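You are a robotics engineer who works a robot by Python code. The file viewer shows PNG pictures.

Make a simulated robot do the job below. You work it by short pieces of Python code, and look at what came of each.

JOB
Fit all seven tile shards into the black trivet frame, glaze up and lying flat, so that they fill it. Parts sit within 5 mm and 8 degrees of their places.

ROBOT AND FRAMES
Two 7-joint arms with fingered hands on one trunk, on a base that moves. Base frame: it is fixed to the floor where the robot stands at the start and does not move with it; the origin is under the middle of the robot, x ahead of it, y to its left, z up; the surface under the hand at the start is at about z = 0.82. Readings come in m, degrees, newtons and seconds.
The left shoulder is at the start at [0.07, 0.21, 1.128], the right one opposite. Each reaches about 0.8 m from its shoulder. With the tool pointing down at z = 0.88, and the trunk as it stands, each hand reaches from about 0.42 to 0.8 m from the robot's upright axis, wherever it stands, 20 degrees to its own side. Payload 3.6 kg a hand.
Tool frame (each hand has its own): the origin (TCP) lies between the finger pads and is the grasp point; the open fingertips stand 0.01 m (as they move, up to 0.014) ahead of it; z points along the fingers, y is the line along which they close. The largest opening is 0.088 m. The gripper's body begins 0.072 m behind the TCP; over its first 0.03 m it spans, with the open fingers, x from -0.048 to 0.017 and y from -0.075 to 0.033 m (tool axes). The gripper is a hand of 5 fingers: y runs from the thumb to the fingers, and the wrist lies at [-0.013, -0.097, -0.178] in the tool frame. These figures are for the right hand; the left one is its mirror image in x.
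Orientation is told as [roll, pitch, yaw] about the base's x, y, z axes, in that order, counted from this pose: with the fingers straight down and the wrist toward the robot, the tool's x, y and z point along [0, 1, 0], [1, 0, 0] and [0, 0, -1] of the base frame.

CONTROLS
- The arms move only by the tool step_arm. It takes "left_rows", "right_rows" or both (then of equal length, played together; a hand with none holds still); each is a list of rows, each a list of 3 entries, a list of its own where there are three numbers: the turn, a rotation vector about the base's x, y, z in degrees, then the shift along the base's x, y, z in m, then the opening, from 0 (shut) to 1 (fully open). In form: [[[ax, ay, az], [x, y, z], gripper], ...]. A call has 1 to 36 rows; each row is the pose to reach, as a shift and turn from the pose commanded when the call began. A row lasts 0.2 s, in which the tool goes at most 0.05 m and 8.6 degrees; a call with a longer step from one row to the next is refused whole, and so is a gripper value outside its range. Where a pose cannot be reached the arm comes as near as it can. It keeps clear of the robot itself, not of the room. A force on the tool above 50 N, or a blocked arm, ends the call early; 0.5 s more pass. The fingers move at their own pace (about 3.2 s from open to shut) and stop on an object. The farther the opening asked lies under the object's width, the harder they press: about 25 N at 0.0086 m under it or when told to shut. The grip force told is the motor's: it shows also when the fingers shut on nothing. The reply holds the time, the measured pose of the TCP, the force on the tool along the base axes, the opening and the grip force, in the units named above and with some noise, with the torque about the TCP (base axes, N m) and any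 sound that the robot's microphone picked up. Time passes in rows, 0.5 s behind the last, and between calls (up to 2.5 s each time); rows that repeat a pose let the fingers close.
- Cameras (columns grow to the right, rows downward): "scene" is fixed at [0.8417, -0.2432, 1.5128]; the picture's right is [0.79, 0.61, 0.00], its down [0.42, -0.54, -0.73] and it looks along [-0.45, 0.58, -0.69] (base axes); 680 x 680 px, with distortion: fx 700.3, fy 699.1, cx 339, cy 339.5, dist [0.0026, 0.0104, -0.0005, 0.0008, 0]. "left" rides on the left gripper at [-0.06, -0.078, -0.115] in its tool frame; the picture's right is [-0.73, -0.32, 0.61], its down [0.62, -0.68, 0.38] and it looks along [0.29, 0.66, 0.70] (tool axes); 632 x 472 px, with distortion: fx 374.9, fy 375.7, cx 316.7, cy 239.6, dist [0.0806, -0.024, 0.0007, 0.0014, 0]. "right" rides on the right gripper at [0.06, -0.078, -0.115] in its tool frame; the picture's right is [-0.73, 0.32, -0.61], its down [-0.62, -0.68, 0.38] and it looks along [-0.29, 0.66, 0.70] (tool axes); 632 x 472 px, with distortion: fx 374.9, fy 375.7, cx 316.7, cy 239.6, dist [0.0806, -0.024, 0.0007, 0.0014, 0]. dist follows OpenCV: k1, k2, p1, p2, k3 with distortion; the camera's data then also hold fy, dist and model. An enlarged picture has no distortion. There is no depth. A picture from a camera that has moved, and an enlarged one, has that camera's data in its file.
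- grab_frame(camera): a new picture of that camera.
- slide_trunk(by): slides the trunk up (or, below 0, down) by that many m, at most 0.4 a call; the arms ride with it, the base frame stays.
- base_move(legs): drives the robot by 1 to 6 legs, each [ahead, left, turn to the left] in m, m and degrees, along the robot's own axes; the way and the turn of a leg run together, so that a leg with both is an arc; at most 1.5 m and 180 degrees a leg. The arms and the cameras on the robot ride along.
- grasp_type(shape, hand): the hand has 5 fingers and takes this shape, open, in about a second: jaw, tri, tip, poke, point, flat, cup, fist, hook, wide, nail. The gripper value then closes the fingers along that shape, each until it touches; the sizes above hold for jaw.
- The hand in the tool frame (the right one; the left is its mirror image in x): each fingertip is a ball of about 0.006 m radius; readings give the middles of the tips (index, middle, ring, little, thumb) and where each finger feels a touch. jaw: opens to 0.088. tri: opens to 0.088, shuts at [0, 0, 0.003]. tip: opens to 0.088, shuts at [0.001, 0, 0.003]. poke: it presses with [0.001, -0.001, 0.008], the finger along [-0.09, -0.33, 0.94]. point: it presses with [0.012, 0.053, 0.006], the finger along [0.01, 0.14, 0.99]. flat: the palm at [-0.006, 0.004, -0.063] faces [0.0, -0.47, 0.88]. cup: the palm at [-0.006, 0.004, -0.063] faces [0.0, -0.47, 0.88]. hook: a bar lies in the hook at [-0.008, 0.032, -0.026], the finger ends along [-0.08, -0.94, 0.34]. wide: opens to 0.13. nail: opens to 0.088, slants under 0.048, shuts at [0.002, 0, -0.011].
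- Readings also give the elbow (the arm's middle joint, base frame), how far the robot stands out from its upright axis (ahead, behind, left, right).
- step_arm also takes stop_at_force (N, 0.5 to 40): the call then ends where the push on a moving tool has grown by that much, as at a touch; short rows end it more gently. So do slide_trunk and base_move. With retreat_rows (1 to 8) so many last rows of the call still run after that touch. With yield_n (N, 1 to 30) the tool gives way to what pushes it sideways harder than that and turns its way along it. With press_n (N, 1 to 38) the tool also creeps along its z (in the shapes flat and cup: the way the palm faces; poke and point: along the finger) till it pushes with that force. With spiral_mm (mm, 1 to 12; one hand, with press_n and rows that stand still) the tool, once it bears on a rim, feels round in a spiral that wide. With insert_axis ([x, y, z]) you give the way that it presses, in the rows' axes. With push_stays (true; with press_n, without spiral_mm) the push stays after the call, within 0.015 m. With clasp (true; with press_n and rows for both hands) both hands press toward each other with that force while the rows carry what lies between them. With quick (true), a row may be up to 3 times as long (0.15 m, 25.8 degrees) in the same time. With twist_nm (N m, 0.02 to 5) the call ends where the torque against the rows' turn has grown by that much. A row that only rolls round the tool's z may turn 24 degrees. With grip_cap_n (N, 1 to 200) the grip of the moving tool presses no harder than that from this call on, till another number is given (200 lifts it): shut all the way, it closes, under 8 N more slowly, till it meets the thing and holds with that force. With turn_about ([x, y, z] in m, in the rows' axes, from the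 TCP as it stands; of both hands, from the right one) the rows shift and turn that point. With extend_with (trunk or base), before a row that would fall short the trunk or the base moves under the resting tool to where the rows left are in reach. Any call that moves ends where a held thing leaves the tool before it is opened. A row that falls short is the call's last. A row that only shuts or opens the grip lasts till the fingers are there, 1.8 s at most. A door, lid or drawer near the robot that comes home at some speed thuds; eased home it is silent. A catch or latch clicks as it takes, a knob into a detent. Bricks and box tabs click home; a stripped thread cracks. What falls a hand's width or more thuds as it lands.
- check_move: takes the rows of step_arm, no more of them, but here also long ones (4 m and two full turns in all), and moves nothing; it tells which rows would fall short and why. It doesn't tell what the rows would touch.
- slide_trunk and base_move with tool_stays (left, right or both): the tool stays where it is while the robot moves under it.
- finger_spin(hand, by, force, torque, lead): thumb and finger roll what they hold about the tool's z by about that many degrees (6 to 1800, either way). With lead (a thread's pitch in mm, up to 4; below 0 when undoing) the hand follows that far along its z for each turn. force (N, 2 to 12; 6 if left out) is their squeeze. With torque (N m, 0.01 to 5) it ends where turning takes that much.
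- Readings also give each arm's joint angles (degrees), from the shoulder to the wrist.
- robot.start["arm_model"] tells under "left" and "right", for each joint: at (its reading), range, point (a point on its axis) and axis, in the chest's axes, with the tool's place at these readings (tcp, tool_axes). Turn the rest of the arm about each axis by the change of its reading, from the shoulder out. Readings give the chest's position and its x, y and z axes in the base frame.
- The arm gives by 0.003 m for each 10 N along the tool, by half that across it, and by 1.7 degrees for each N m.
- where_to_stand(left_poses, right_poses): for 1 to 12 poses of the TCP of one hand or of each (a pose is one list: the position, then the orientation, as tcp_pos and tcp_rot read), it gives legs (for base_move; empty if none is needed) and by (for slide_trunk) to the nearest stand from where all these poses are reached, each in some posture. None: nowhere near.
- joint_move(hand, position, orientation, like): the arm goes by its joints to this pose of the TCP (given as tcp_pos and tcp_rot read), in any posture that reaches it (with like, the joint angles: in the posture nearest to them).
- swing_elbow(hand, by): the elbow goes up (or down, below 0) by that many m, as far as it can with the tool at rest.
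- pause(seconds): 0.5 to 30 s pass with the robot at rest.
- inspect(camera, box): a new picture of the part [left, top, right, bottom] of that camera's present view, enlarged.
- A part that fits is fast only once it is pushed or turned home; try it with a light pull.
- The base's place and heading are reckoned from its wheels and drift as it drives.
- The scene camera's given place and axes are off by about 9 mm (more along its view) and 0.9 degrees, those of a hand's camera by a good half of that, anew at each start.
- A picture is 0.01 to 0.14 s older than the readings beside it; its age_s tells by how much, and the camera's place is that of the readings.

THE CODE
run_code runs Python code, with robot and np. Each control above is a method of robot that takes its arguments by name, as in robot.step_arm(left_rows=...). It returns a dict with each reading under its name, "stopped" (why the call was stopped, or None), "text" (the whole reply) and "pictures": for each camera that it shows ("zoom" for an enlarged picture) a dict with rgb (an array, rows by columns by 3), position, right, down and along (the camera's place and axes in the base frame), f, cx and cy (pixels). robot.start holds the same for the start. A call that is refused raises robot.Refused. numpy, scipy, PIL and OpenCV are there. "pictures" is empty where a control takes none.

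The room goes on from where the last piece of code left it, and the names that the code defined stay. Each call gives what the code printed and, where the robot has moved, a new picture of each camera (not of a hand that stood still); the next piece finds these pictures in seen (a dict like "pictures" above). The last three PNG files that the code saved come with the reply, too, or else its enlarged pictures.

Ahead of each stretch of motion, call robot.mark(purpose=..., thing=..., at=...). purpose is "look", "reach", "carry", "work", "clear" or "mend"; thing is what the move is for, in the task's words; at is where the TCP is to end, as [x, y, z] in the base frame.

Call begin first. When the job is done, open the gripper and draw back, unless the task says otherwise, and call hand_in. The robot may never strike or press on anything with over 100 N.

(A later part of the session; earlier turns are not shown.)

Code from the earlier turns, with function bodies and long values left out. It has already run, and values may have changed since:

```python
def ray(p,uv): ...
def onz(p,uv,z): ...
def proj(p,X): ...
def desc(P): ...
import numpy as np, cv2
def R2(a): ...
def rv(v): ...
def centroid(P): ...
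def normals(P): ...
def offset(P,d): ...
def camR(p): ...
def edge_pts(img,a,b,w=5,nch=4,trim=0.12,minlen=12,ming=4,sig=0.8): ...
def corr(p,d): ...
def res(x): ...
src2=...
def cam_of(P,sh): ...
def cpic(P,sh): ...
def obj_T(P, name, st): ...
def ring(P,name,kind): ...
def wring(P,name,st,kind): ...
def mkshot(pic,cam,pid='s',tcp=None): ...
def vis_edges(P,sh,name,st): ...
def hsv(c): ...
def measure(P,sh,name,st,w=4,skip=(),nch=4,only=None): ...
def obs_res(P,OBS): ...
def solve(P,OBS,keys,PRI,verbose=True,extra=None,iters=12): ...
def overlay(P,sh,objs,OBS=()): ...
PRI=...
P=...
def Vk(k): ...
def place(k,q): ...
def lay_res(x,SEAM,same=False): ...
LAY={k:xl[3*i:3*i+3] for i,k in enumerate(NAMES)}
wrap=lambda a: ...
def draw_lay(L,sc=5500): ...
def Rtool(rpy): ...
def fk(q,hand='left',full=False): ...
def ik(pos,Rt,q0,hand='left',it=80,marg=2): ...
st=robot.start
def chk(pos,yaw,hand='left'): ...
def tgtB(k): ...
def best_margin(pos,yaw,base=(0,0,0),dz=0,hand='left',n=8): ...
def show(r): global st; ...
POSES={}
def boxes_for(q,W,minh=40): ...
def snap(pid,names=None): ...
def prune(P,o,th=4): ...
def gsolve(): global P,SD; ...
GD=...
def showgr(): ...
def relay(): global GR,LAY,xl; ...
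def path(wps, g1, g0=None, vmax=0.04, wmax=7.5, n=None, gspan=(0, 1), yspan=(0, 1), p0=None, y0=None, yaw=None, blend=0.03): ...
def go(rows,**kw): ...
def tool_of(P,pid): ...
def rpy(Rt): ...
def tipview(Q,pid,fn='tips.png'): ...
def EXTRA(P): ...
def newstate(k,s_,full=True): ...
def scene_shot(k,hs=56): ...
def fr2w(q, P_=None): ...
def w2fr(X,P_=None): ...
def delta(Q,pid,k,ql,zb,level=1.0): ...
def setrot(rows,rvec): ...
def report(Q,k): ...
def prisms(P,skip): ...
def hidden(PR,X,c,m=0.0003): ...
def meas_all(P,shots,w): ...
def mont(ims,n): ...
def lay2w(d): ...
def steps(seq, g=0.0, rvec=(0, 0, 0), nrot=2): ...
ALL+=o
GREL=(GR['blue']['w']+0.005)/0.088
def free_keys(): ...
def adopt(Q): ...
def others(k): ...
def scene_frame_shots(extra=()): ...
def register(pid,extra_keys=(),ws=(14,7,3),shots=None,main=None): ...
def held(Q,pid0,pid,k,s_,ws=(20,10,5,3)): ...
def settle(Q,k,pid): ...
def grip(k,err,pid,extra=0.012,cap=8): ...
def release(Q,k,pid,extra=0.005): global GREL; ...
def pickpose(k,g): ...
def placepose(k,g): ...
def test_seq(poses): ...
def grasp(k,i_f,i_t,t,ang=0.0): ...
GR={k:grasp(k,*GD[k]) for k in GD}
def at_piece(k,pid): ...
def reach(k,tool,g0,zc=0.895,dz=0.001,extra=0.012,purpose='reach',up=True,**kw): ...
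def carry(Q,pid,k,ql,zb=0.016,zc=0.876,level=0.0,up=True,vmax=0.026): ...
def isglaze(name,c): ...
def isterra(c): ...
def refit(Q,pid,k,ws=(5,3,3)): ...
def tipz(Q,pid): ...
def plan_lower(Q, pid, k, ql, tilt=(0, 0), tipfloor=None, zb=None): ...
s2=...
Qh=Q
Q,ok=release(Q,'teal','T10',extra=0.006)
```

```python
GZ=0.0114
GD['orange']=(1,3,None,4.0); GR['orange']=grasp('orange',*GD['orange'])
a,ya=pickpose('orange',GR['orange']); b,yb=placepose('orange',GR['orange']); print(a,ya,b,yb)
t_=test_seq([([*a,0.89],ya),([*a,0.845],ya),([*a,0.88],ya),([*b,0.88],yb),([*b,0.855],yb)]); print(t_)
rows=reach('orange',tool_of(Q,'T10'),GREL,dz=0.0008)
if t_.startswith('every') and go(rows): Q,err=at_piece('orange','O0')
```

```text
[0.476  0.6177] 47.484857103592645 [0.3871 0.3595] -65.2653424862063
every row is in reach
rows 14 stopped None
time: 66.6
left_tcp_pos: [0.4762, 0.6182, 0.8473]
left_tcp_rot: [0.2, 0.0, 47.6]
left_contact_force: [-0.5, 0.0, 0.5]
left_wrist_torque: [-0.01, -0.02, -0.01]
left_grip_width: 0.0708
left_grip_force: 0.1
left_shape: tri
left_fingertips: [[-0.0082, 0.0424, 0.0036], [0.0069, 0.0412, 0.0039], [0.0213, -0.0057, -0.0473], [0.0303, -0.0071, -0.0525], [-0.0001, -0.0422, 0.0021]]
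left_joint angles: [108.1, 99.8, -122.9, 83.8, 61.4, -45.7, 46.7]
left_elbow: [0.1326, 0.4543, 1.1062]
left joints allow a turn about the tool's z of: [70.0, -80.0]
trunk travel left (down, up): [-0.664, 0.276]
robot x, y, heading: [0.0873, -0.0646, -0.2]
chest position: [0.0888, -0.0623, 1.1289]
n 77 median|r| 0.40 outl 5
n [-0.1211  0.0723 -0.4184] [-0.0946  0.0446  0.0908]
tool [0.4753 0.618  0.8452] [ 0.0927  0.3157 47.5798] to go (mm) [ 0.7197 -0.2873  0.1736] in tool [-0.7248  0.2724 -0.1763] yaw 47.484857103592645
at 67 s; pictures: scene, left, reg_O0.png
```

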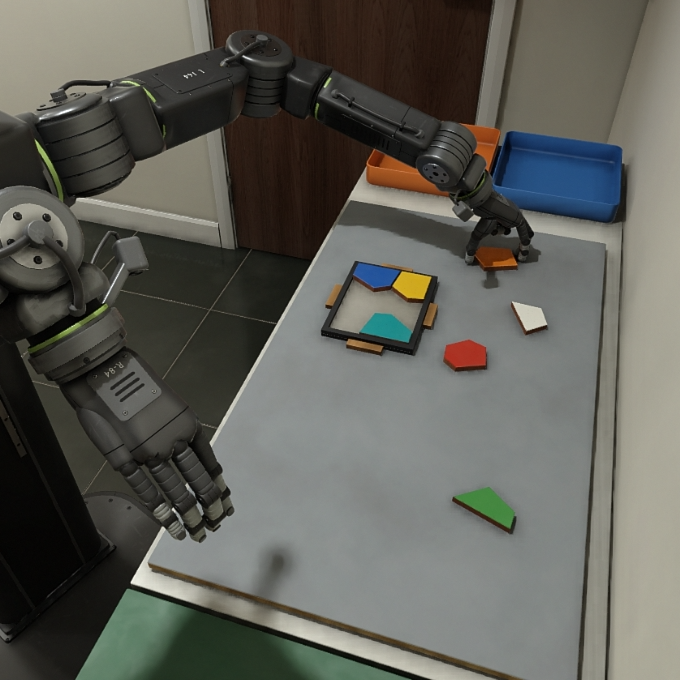

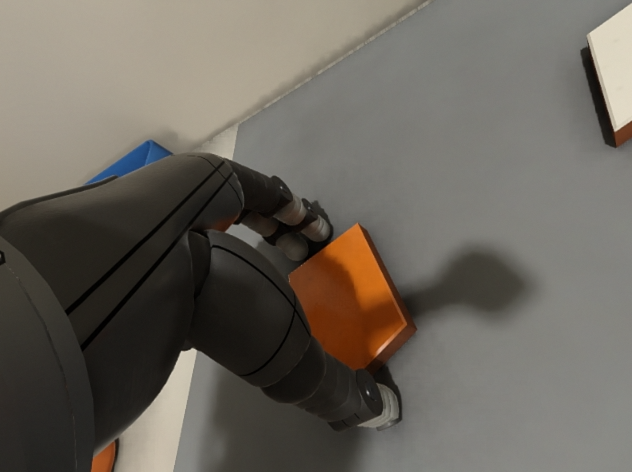

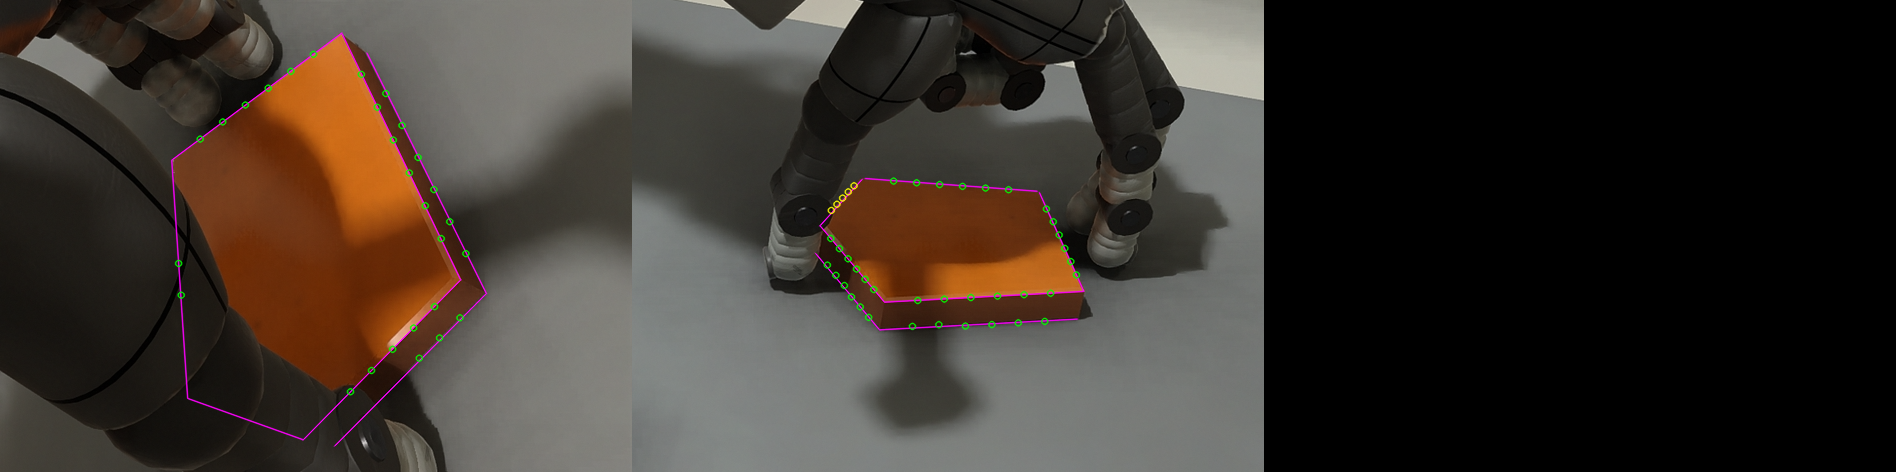

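```python
oo=[x for x in ALL if x['name']=='orange' and x['i']!=4]+meas_all(Q,POSES['O0']['shots'],4)
PRI['V_orange']=(P['V_orange'].copy(),0.0005)
Q2,_=solve(Q,oo,['V_orange','n_O0'],PRI); print((Q2['V_orange']-P['V_orange']).reshape(-1,2)*1000); P['V_orange']=Q2['V_orange']; relay()
def grip(k,err,pid,extra=0.012,cap=8):
    g0=(GR[k]['w']+extra)/0.088; e=np.asarray(err).tolist()
    go([[[0,0,0],e,g0-0.04],[[0,0,0],e,0.0],[[0,0,0],e,0.0]],grip_cap_n=cap)
    newstate(k,'g'); key='p_%s_g'%k; PRI[key]=(P[key].copy(),[.003,.003,.03,.0003,.01,.01])
    snap(pid,[k]+others(k)).append(scene_shot(k)); Q,o=register(pid,[key],ws=(20,10,6,5,3),main=k)
    Rt,t=tool_of(Q,pid); Rp,tp=obj_T(Q,k,'g'); ih=Rt.T@(tp+Rp@[*centroid(Vk(k)),0]-t)*1000
    print('shard moved',(Q[key]-P[key])*[1e3,1e3,57.3,1e3,57.3,57.3],'centre in hand',ih)
    tc=st.get('left_touch')
    ok=bool(tc) and all(tc[j] for j in (0,1,4)) and st['left_grip_force']>cap-2 and ih[2]<11.9 and abs(ih[0])<5
    print('ok',ok); return Q,ok
Qg,ok=grip('orange',err*[0.5,0.5,1],'O1')
if ok and carry(Qg,'O1','orange',LAY['orange']+[-0.0008,-0.0025,0],zb=0.015,zc=0.88):
    Q,o=held(Qg,'O1','O2','orange','h',ws=(20,10,6,5,3)); tipz(Q,'O2')
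```

```text
n 108 median|r| 0.32 outl 0
[[-0.4896 -0.3427]
 [ 0.0811 -0.0298]
 [-0.0174  0.0596]
 [ 0.0483 -0.0387]
 [-0.5783  0.3872]]
gaps [0.7514 1.18  ] rms 0.042
rows 3 stopped None
time: 68.7
left_tcp_pos: [0.4762, 0.6166, 0.8468]
left_tcp_rot: [0.2, 0.0, 47.6]
left_contact_force: [0.1, -0.2, 0.1]
left_mean force: [-0.25, -0.03, 0.12]
left_wrist_torque: [0.01, -0.01, 0.05]
left_grip_width: 0.0541
left_grip_force: 8.5
left_shape: tri
left_fingertips: [[-0.007, 0.0331, 0.0031], [0.0065, 0.0337, 0.003], [0.0211, -0.0059, -0.0506], [0.0302, -0.0065, -0.057], [-0.0002, -0.0324, 0.0039]]
left_touch: [[-0.0069, 0.0288, 0.003], [0.0067, 0.0299, 0.0031], -, -, [0.0012, -0.0285, 0.0025]]
left_joint angles: [108.1, 99.8, -122.9, 84.0, 61.3, -45.8, 46.9]
left_elbow: [0.1326, 0.4543, 1.1062]
left joints allow a turn about the tool's z of: [70.0, -80.0]
trunk travel left (down, up): [-0.664, 0.276]
robot x, y, heading: [0.0873, -0.0646, -0.2]
chest position: [0.0889, -0.0623, 1.1289]
n 67 median|r| 0.46 outl 4
n [0.359  0.1438 0.8794] [-0.0603  0.1724  0.0696]
shard moved [-0.9957  0.8251 -0.1604 -0.0605  0.6846  0.3583] centre in hand [ 0.9877  1.094  12.2334]
ok False
at 69 s; pictures: scene, left, reg_O1.png
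```

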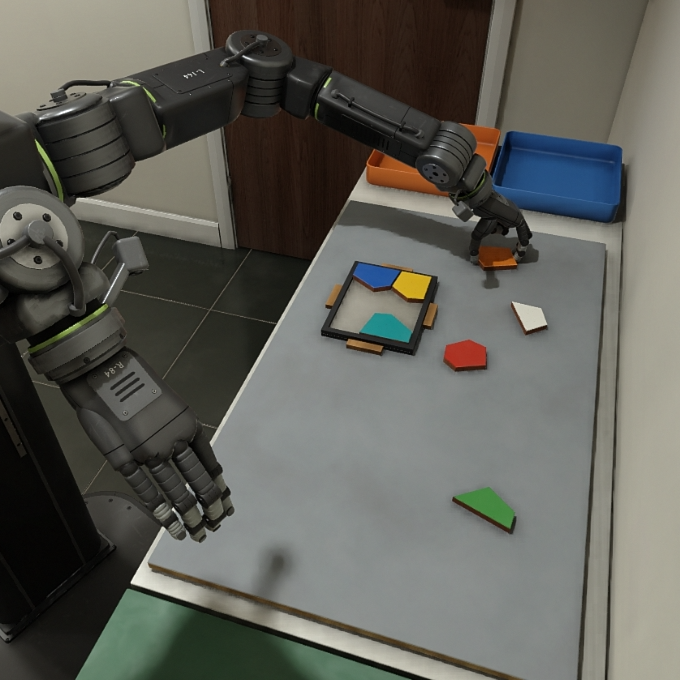

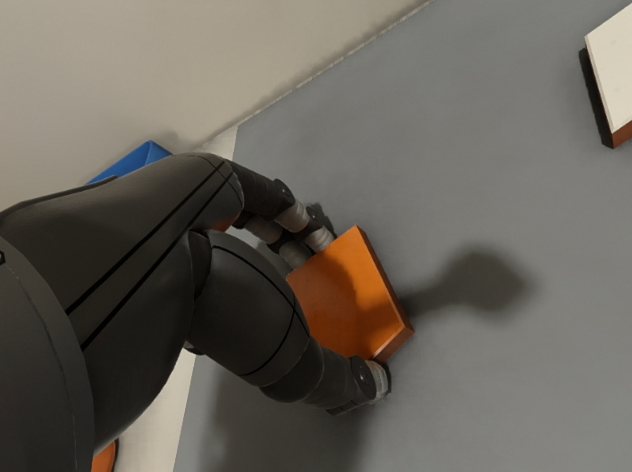

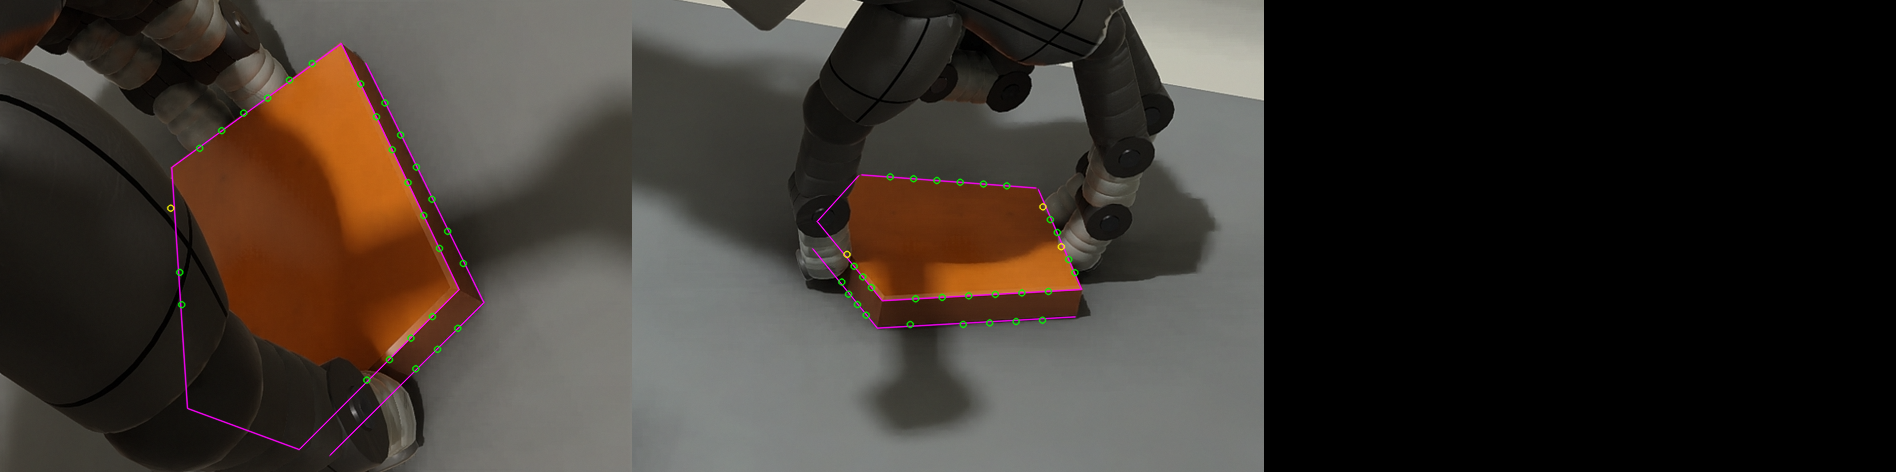

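```python
if carry(Qg,'O1','orange',LAY['orange']+[-0.0008,-0.0025,0],zb=0.015,zc=0.88):
    Q,o=held(Qg,'O1','O2','orange','h',ws=(20,10,6,5,3)); tipz(Q,'O2')
```

```text
turn [  -0.7041    1.3453 -112.6   ] to [0.386  0.3623 0.8672]
rows 26 stopped None
time: 74.4
left_tcp_pos: [0.3875, 0.3615, 0.8678]
left_tcp_rot: [-0.8, 0.7, -64.9]
left_contact_force: [0.4, 0.5, 0.8]
left_wrist_torque: [0.01, 0.01, 0.03]
left_grip_width: 0.0541
left_grip_force: 8.5
left_shape: tri
left_fingertips: [[-0.007, 0.0331, 0.0031], [0.0065, 0.0337, 0.003], [0.0215, -0.0048, -0.0557], [0.0311, -0.0038, -0.0599], [-0.0002, -0.0324, 0.0039]]
left_touch: [[-0.0074, 0.0294, 0.0025], [0.0065, 0.03, 0.0033], -, -, [0.0018, -0.0292, 0.0035]]
left_joint angles: [101.8, 112.1, -113.0, 113.7, 116.0, -66.6, -71.6]
left_elbow: [0.0691, 0.4395, 1.099]
left joints allow a turn about the tool's z of: [30.0, -90.0]
trunk travel left (down, up): [-0.664, 0.276]
robot x, y, heading: [0.0873, -0.0646, -0.2]
chest position: [0.0878, -0.0627, 1.1289]
n 277 median|r| 0.34 outl 7
n [0.6521 1.2672 1.7984] [ 0.0388  0.0218 -0.0954]
tool [0.3869 0.3638 0.8672] [ -0.8738   0.8425 -65.098 ]
in hand before [-2.7041  2.8281 12.2465] now [-2.9489  2.3489 11.4479] turned [ 0.2583 -0.0967 -0.2557]
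frame moved [ 0.0135  0.0009 -0.0156]
orange off (layout mm) [-1.81 -3.89] deg 0.26 underside over floor [15.8 15.6 15.9 16.2 16. ]
   wall 0 [4.66, 4.51]
   wall 1 [2.7, 2.49]
   to teal [1.08, 0.77]
tips (layout) [[36.2, 75.2], [22.7, 74.8], [34.2, 9.3]] ball undersides over floor [17.9 17.8 17.9]
at 74 s; pictures: scene, left, reg_O2.png
```

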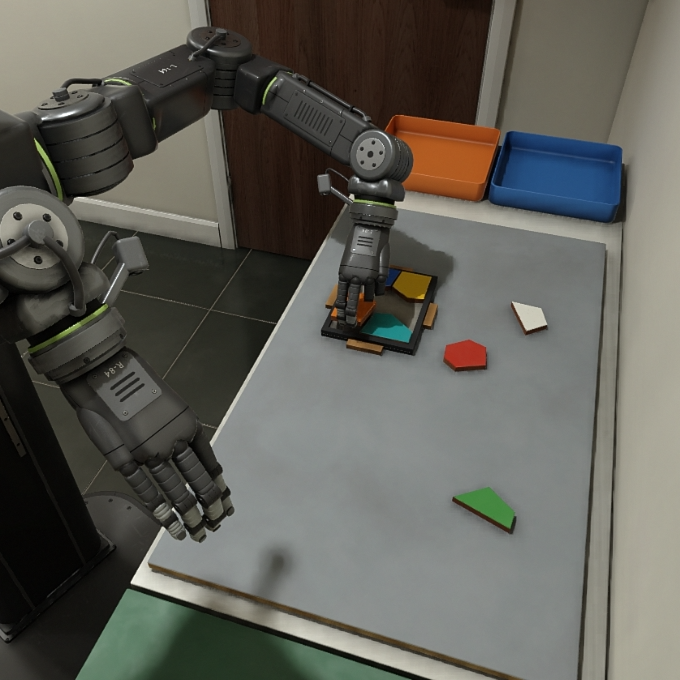

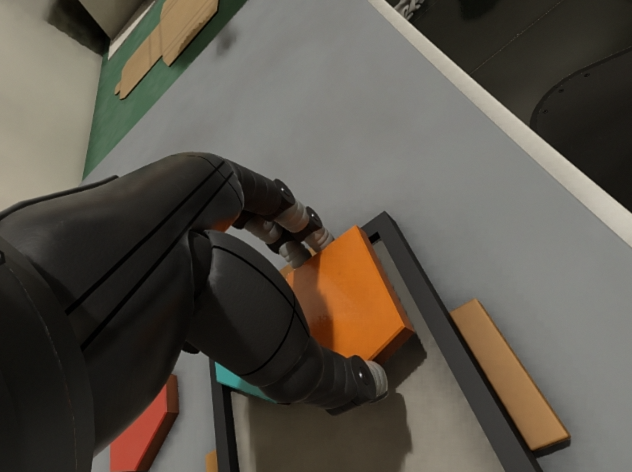

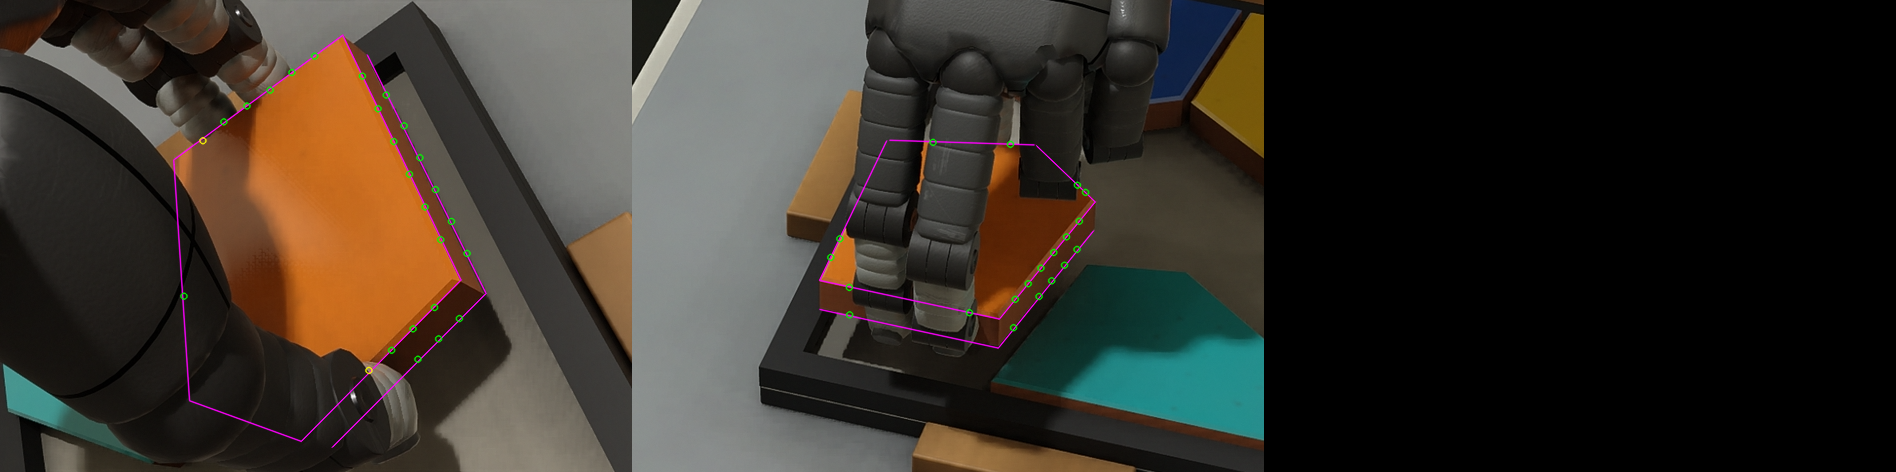

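```python
Qh=Q
go(steps([(0.5,0.5,-1.5),(1.0,1.2,-4),(1.2,1.8,-7),(1.3,2.3,-9.5),(1.5,2.8,-10.9),(1.9,3.5,-11.3),(2.3,4.2,-11.3),(2.6,4.6,-11.3)],rvec=(0,0,-0.22)),stop_at_force=3.5)
Q,o=held(Qh,'O2','O3','orange','i',ws=(12,6,4,3)); tipz(Q,'O3')
```

```text
rows 8 stopped stopped in row 8 (left hand): the force on the tool changed by as much as was asked; the commanded pose now lies on the row's line, as far along as the tool got
time: 76.6
left_tcp_pos: [0.3859, 0.3574, 0.8577]
left_tcp_rot: [-0.5, 0.6, -65.5]
left_contact_force: [-1.1, -0.5, 2.7]
left_wrist_torque: [-0.08, -0.06, -0.02]
left_grip_width: 0.0537
left_grip_force: 7.5
left_shape: tri
left_fingertips: [[-0.008, 0.0319, 0.0039], [0.0076, 0.0329, 0.0026], [0.0212, -0.004, -0.0555], [0.0311, -0.0038, -0.0599], [-0.0001, -0.0336, 0.0029]]
left_touch: [[-0.0076, 0.0287, 0.0036], [0.0087, 0.0306, 0.0063], -, -, [0.0017, -0.0301, 0.0024]]
left_joint angles: [101.2, 111.8, -114.8, 114.1, 115.6, -64.2, -72.8]
left_elbow: [0.0716, 0.4401, 1.0993]
left joints allow a turn about the tool's z of: [30.0, -90.0]
trunk travel left (down, up): [-0.665, 0.275]
robot x, y, heading: [0.0873, -0.0646, -0.2]
chest position: [0.0875, -0.0629, 1.1289]
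stopped in row 8 (left hand): the force on the tool changed by as much as was asked; the commanded pose now lies on the row's line, as far along as the tool got
n 253 median|r| 0.33 outl 13
n [0.503  0.4431 0.119 ] [-0.0054 -0.006  -0.0133]
tool [0.3866 0.3591 0.8566] [ -0.3998   0.7479 -65.5937]
in hand before [-2.9489  2.3489 11.4479] now [-2.9086  1.8166 11.3604] turned [ 0.0415 -0.1076  0.2273]
frame moved [ 0.0314  0.0529 -0.0622]
orange off (layout mm) [-0.01 -0.03] deg -0.42 underside over floor [5.4 5.2 5.3 5.5 5.5]
   wall 0 [0.6, 0.97]
   wall 1 [0.52, 0.93]
   to teal [1.81, 2.1]
tips (layout) [[39.5, 78.3], [23.8, 78.3], [35.8, 12.5]] ball undersides over floor [6.5 7.6 8.3]
at 77 s; pictures: scene, left, reg_O3.png
```

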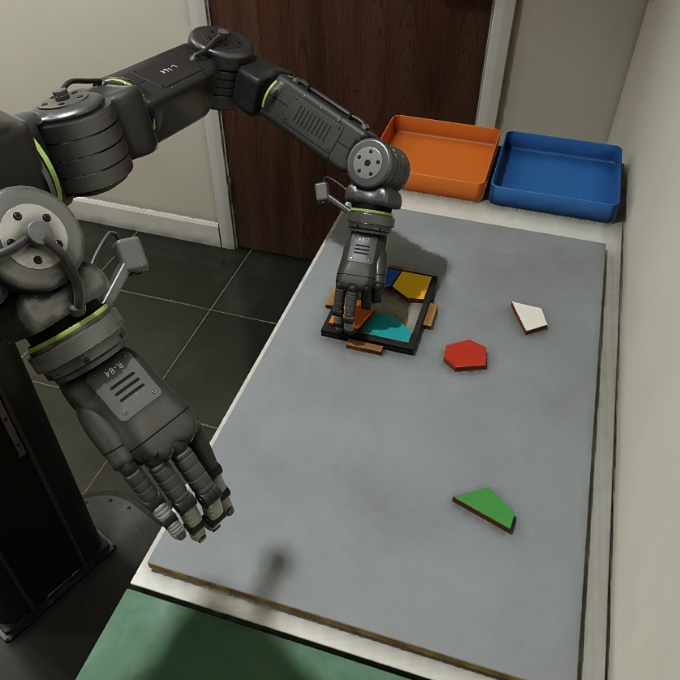

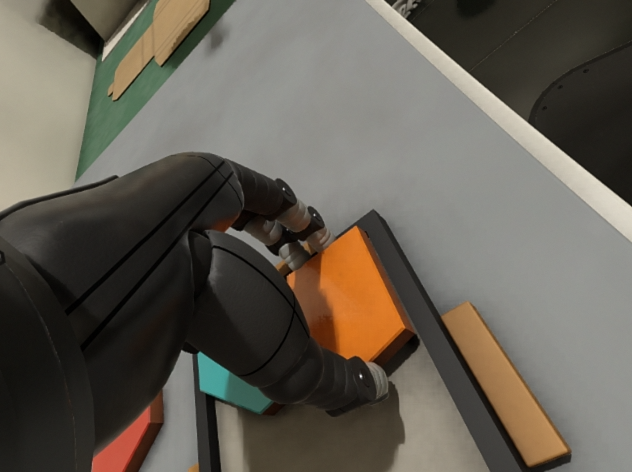

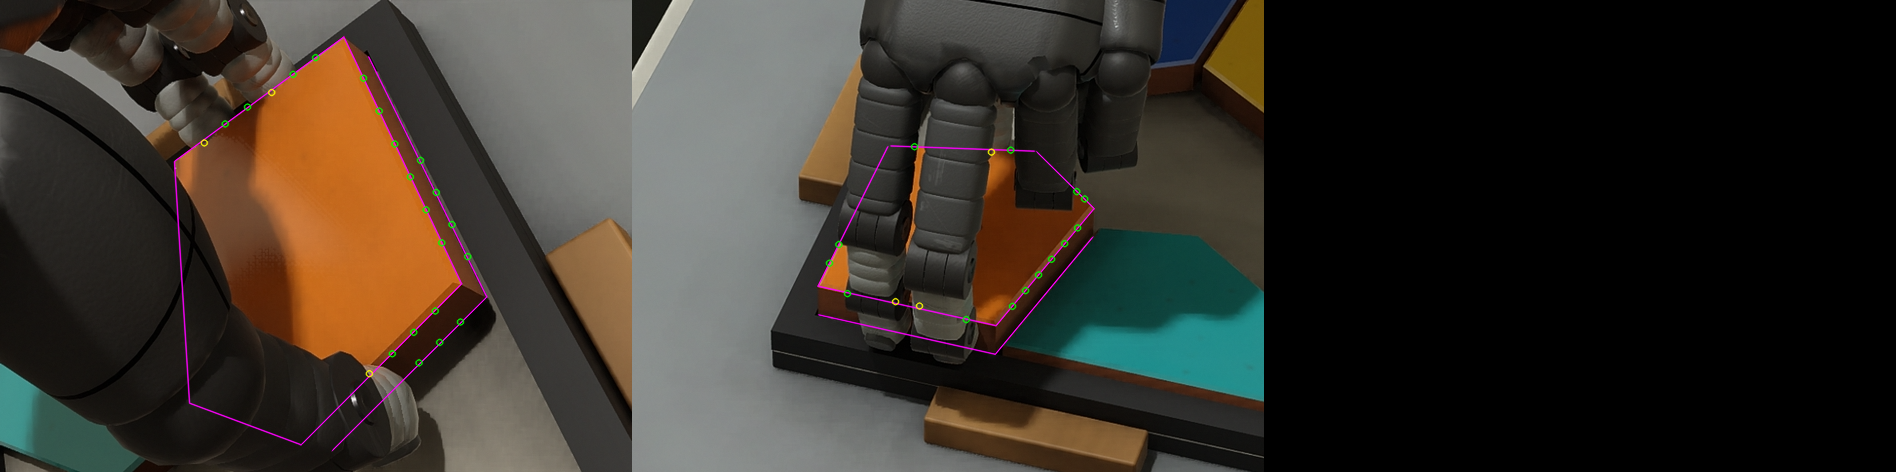

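```python
def release(Q,k,pid,extra=0.005,pre=None):
    global GREL
    robot.mark(purpose='clear',thing=k+' tile shard',at=[*st['left_tcp_pos'][:2],0.89])
    GREL=(GR[k]['w']+extra)/0.088
    go(steps([(*pre,0.0),(*pre,GREL)] if pre else [(0,0,0,GREL)]))
    Q2,o=settle(Q,k,pid)
    r=np.concatenate(obs_res(Q2,[x for x in o if x['name']==k])); print(k,'edge points',len(r),'rms',r.std().round(2))
    return Q2
Q=release(Q,'orange','O4',pre=(0.2,0.2,0.4))
```

```text
rows 2 stopped None
time: 78.2
left_tcp_pos: [0.3858, 0.3569, 0.8575]
left_tcp_rot: [-0.5, 0.7, -65.5]
left_contact_force: [0.2, -0.5, 0.5]
left_wrist_torque: [0.03, -0.02, -0.02]
left_grip_width: 0.0645
left_grip_force: 0.0
left_shape: tri
left_fingertips: [[-0.0068, 0.038, 0.0043], [0.0079, 0.038, 0.0031], [0.0211, -0.0066, -0.0507], [0.0308, -0.0065, -0.0557], [-0.0002, -0.0391, 0.0019]]
left_joint angles: [101.1, 111.8, -114.7, 114.3, 115.4, -64.1, -72.5]
left_elbow: [0.0716, 0.4401, 1.0993]
left joints allow a turn about the tool's z of: [30.0, -90.0]
trunk travel left (down, up): [-0.665, 0.275]
robot x, y, heading: [0.0873, -0.0646, -0.2]
chest position: [0.0877, -0.0627, 1.1289]
n 241 median|r| 0.33 outl 8
n [-0.9127  0.9696  0.8135] [ 0.1651 -0.0129 -0.0067]
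blue off (layout mm) [ 0.84 -0.93] deg 0.01 underside over floor [0. 0. 0. 0. 0.]
   wall 1 [-0.1, -0.01]
   wall 2 [-0.17, -0.27]
   to yellow [2.27, 2.37]
yellow off (layout mm) [-0.28 -0.72] deg 0.14 underside over floor [0. 0. 0. 0. 0.]
   wall 2 [0.08, -0.07]
   wall 3 [0.56, 0.43]
   to blue [2.37, 2.27]
teal off (layout mm) [-0.63  0.72] deg 0.01 underside over floor [0. 0. 0. 0. 0.]
   wall 0 [0.01, -0.02]
   wall 3 [0.07, 0.12]
   to orange [0.85, 0.48]
orange off (layout mm) [-1.7  -1.51] deg -0.47 underside over floor [0. 0. 0. 0. 0.]
   wall 0 [2.07, 2.47]
   wall 1 [2.18, 2.64]
   to teal [0.46, 0.84]
orange edge points 33 rms 0.7
at 78 s; pictures: scene, left, reg_O4.png
```

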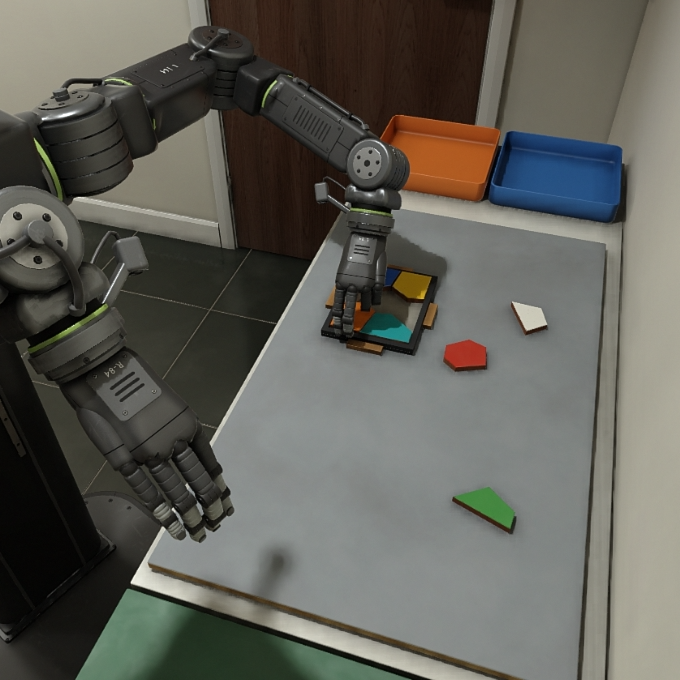

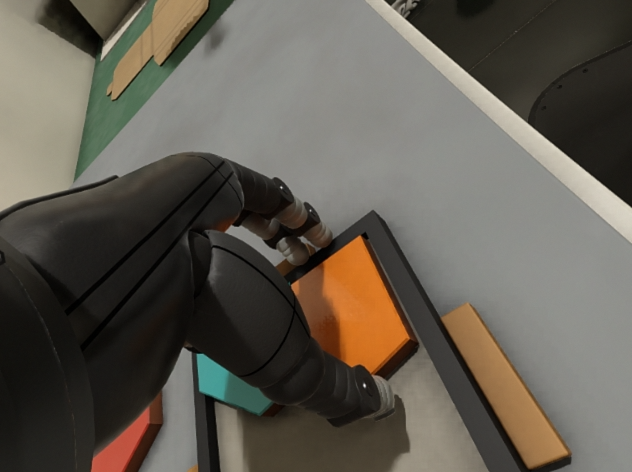

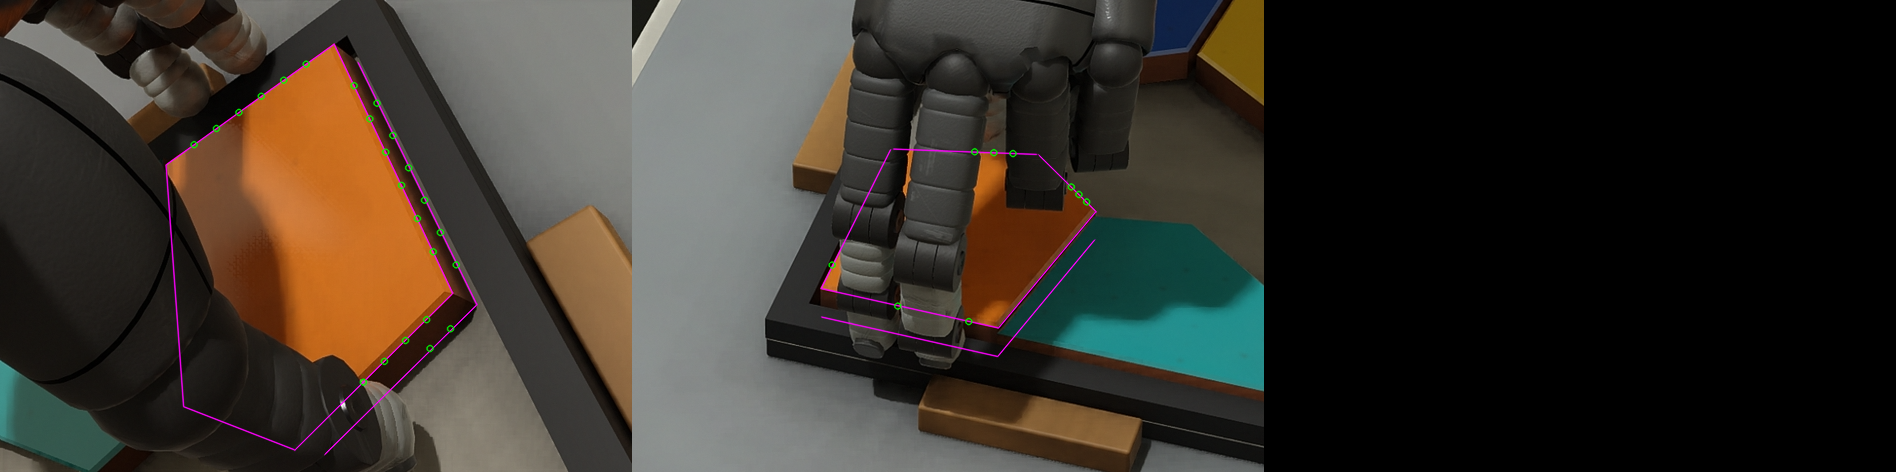

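```python
Rt,tt=tool_of(Q,'O4'); th_t=np.array([0,-0.0386,0.003]); th=Rt@th_t+tt; thl=w2fr(th,Q)*1000; fl=Q['z0'][0]+Q['fh'][0]; thz=(th[2]-fl)*1000
L=w2fr(wring(Q,'orange','f','b'),Q)*1000; cen=centroid(L); n4=normals(L)[4]; dr=np.array([1,1])/np.sqrt(2)
cp=cen-dr*((cen-L[4])@n4)/(dr@n4); c0=cp+n4*6
print(thl,thz,L,cp,c0)
way=[(thl+[-2,-1.5],thz,0.25),((26,3.0),thz-1,0.55),((17,3.0),thz-2.5,0.8),((8,7.0),9.5,1),(c0-dr*4.5,8.8,1),(c0-dr*2,8.8,1),(c0,8.8,1),(c0+dr*1.5,8.8,1),(c0+dr*2.8,8.8,1),(c0+dr*3.8,8.8,1),(c0+dr*4.5,8.8,1)]
rows=[]
for xy,z,a in way:
    rvv=-Rt[:,0]*np.radians(6.5)*a; Rn=rv(rvv)@Rt
    X=np.r_[Q['frame'][:2]+lay2w(np.array(xy)/1000),fl+z/1000]; tn=X-Rn@th_t
    f_=Rn@np.array([0.007,0.038,0.003])+tn
    print(np.round(xy,1),z,'middle',(w2fr(f_,Q)*1000).round(1),round((f_[2]-fl)*1000-7.5,1))
    rows.append([np.degrees(rvv).tolist(),(tn-tt).tolist(),GREL])
```

```text
[36.2426  8.0446] 13.966698215665541 [[ 2.2147 27.8   ]
 [12.7272 73.6978]
 [55.7556 73.2954]
 [55.2997 20.9839]
 [20.8086 12.1279]] [ 8.8744 22.1867] [ 5.0076 17.599 ]
[34.2  6.5] 13.966698215665541 middle [22.2 82.5] 7.3
[26.  3.] 12.966698215665541 middle [14.  78.9] 8.9
[17.  3.] 11.466698215665541 middle [ 5.  78.8] 9.6
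[8. 7.] 9.5 middle [-4.  82.6] 9.4
[ 1.8 14.4] 8.8 middle [-10.2  90. ] 8.7
[ 3.6 16.2] 8.8 middle [-8.4 91.8] 8.7
[ 5.  17.6] 8.8 middle [-7.  93.2] 8.7
[ 6.1 18.7] 8.8 middle [-6.  94.3] 8.7
[ 7.  19.6] 8.8 middle [-5.  95.2] 8.7
[ 7.7 20.3] 8.8 middle [-4.3 95.9] 8.7
[ 8.2 20.8] 8.8 middle [-3.8 96.4] 8.7
at 78 s; pictures: none, as the robot has not moved
```

```python
def thumb_rows(Q,pid,way,tilt,g,th_t):
    Rt,tt=tool_of(Q,pid); rows=[]; fl=Q['z0'][0]+Q['fh'][0]
    for xy,z,a in way:
        rvv=-Rt[:,0]*np.radians(tilt)*a; Rn=rv(rvv)@Rt
        X=np.r_[Q['frame'][:2]+lay2w(np.array(xy)/1000),fl+z/1000]; tn=X-Rn@th_t
        rows.append([np.degrees(rvv).tolist(),(tn-tt).tolist(),g])
    return rows,tn
way[:5]=[(thl+[-1.5,-1],thz+1,0.2),((28,4.5),thz+1.5,0.5),((18,4.5),thz+0.5,0.8),((8,8.0),11.5,1),(c0-dr*4.5,9.2,1)]
rows,tn=thumb_rows(Q,'O4',way,6.5,GREL,th_t)
robot.mark(purpose='work',thing='orange tile shard',at=tn.tolist())
go(rows,stop_at_force=2.5)
P['p_orange_f'][:2]+=lay2w([0.0015,0.0015]); Q,o=settle(P,'orange','O5'); tipz(Q,'O5')
```

```text
rows 11 stopped None
time: 81.7
left_tcp_pos: [0.4187, 0.3555, 0.8567]
left_tcp_rot: [-0.7, -5.5, -65.1]
left_contact_force: [0.1, 0.2, 0.6]
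left_wrist_torque: [0.03, -0.04, -0.07]
left_grip_width: 0.0642
left_grip_force: 0.0
left_shape: tri
left_fingertips: [[-0.0068, 0.038, 0.0043], [0.0079, 0.038, 0.0031], [0.0206, -0.006, -0.0473], [0.0307, -0.0068, -0.0519], [0.0011, -0.0388, 0.0021]]
left_touch: [-, -, -, -, [-0.0027, -0.035, 0.0026]]
left_joint angles: [103.0, 106.5, -118.6, 107.2, 124.7, -61.4, -78.8]
left_elbow: [0.1002, 0.447, 1.1009]
left joints allow a turn about the tool's z of: [40.0, -120.0]
trunk travel left (down, up): [-0.665, 0.275]
robot x, y, heading: [0.0873, -0.0646, -0.2]
chest position: [0.088, -0.0625, 1.1289]
n 261 median|r| 0.29 outl 4
n [-0.3465  0.2635  0.346 ] [ 0.0096 -0.0254 -0.0577]
blue off (layout mm) [ 0.94 -0.89] deg 0.11 underside over floor [0. 0. 0. 0. 0.]
   wall 1 [-0.19, -0.16]
   wall 2 [-0.08, -0.28]
   to yellow [2.53, 2.54]
yellow off (layout mm) [-0.37 -0.65] deg 0.1 underside over floor [0. 0. 0. 0. 0.]
   wall 2 [0.14, 0.01]
   wall 3 [0.45, 0.35]
   to blue [2.54, 2.53]
teal off (layout mm) [-0.53  0.72] deg 0.06 underside over floor [0. 0. 0. 0. 0.]
   wall 0 [0.04, -0.05]
   wall 3 [0.17, 0.2]
   to orange [2.59, 2.5]
orange off (layout mm) [0.87 0.79] deg -0.07 underside over floor [0. 0. 0. 0. 0.]
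   wall 0 [-0.11, -0.01]
   wall 1 [-0.17, -0.07]
   to teal [2.5, 2.59]
tips (layout) [[8.9, 97.5], [-5.7, 96.4], [6.5, 20.5]] ball undersides over floor [8.6 9.6 3.6]
at 82 s; pictures: scene, left, reg_O5.png
```

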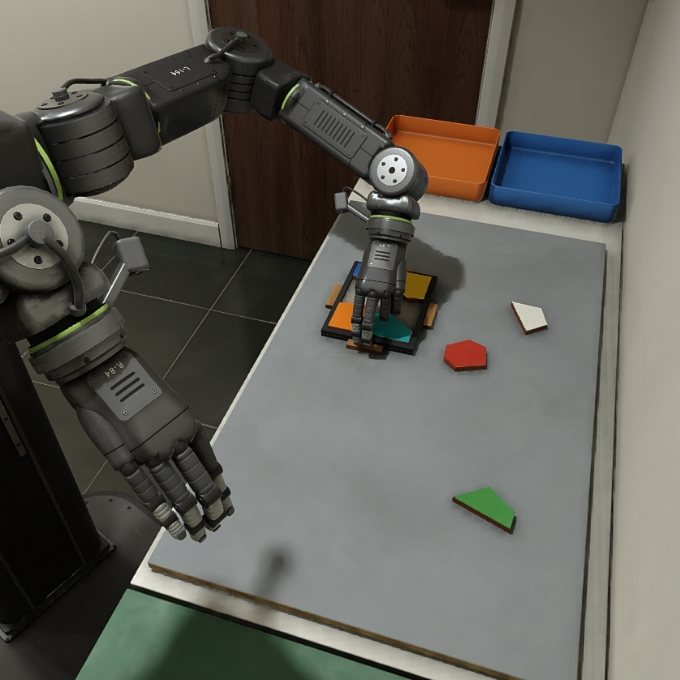

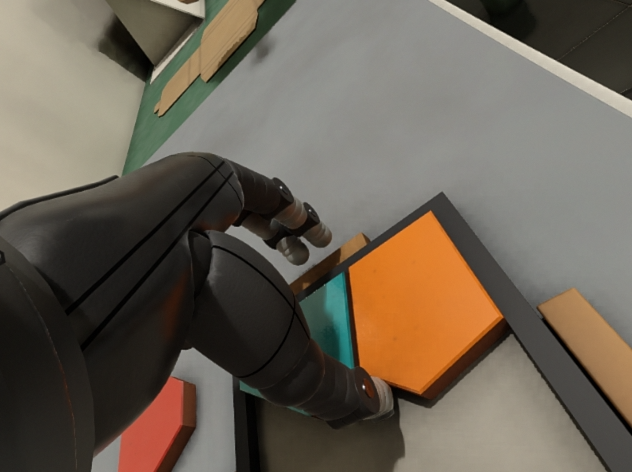

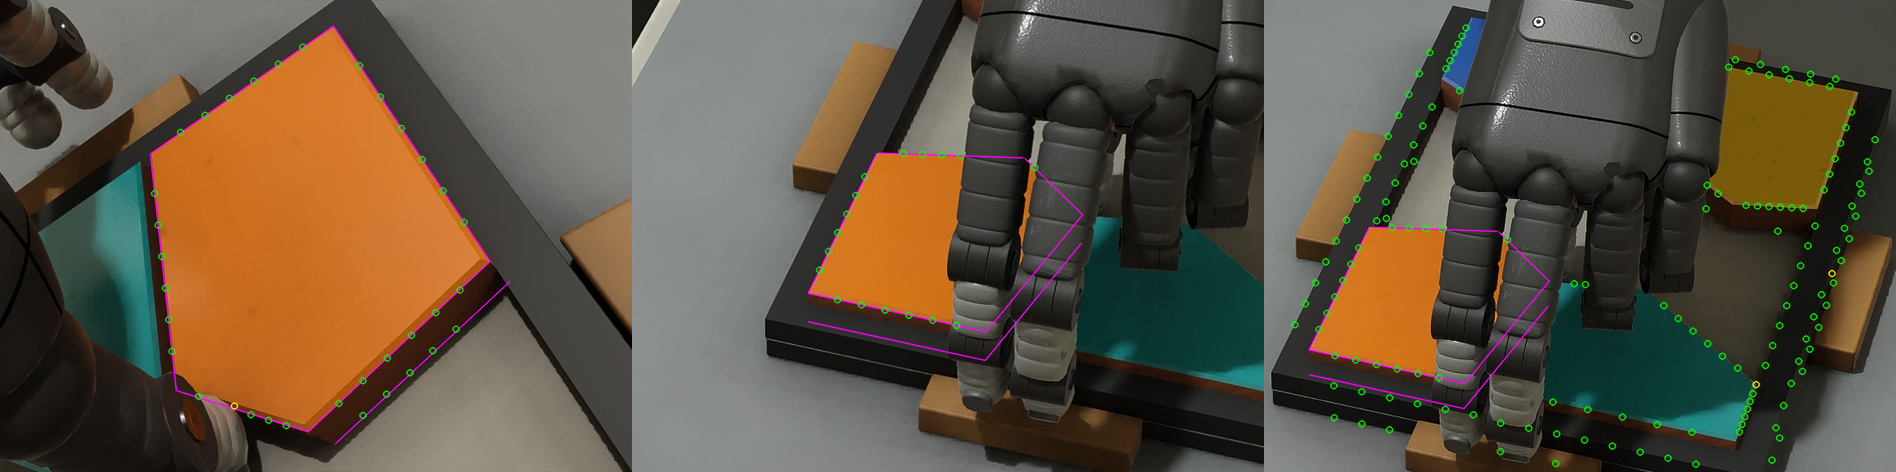

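```python
a,ya=pickpose('white',GR['white']); b,yb=placepose('white',GR['white']); print(a,ya,b,yb)
rows=reach('white',tool_of(Q,'O5'),GREL,dz=0.0008)
bk=np.r_[lay2w([-0.0018,-0.0018]),0]
for r_,w_ in zip(rows,(0.5,1,1,1,0.8,0.5,0.2)): r_[1]=(np.array(r_[1])+bk*w_).tolist()
if go(rows): Q,err=at_piece('white','W0')
```

```text
[0.5863 0.5253] 42.12267616043917 [0.362  0.4082] 16.36811422232836
rows 26 stopped None
time: 87.3
left_tcp_pos: [0.585, 0.5244, 0.8467]
left_tcp_rot: [0.0, -0.3, 42.0]
left_contact_force: [0.4, 0.6, 0.5]
left_wrist_torque: [-0.03, -0.01, -0.01]
left_grip_width: 0.0494
left_grip_force: 0.1
left_shape: tri
left_fingertips: [[-0.0071, 0.0296, 0.0028], [0.0069, 0.0302, 0.0024], [0.0206, -0.006, -0.0473], [0.0307, -0.0068, -0.0519], [0.0005, -0.0308, 0.0038]]
left_joint angles: [89.5, 82.3, -108.8, 84.4, 57.1, -47.6, 62.5]
left_elbow: [0.227, 0.4465, 1.1183]
left joints allow a turn about the tool's z of: [30.0, -80.0]
trunk travel left (down, up): [-0.665, 0.275]
robot x, y, heading: [0.0873, -0.0646, -0.2]
chest position: [0.0888, -0.0619, 1.1293]
n 47 median|r| 0.44 outl 0
n [-0.2288 -0.2338  0.4879] [-0.1051  0.0569 -0.0202]
tool [0.5851 0.5244 0.8458] [-0.0455 -0.0509 41.9316] to go (mm) [ 1.2247  0.8893 -0.4114] in tool [-0.1564  1.505   0.4129] yaw 42.12267616043917
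at 87 s; pictures: scene, left, reg_W0.png
```

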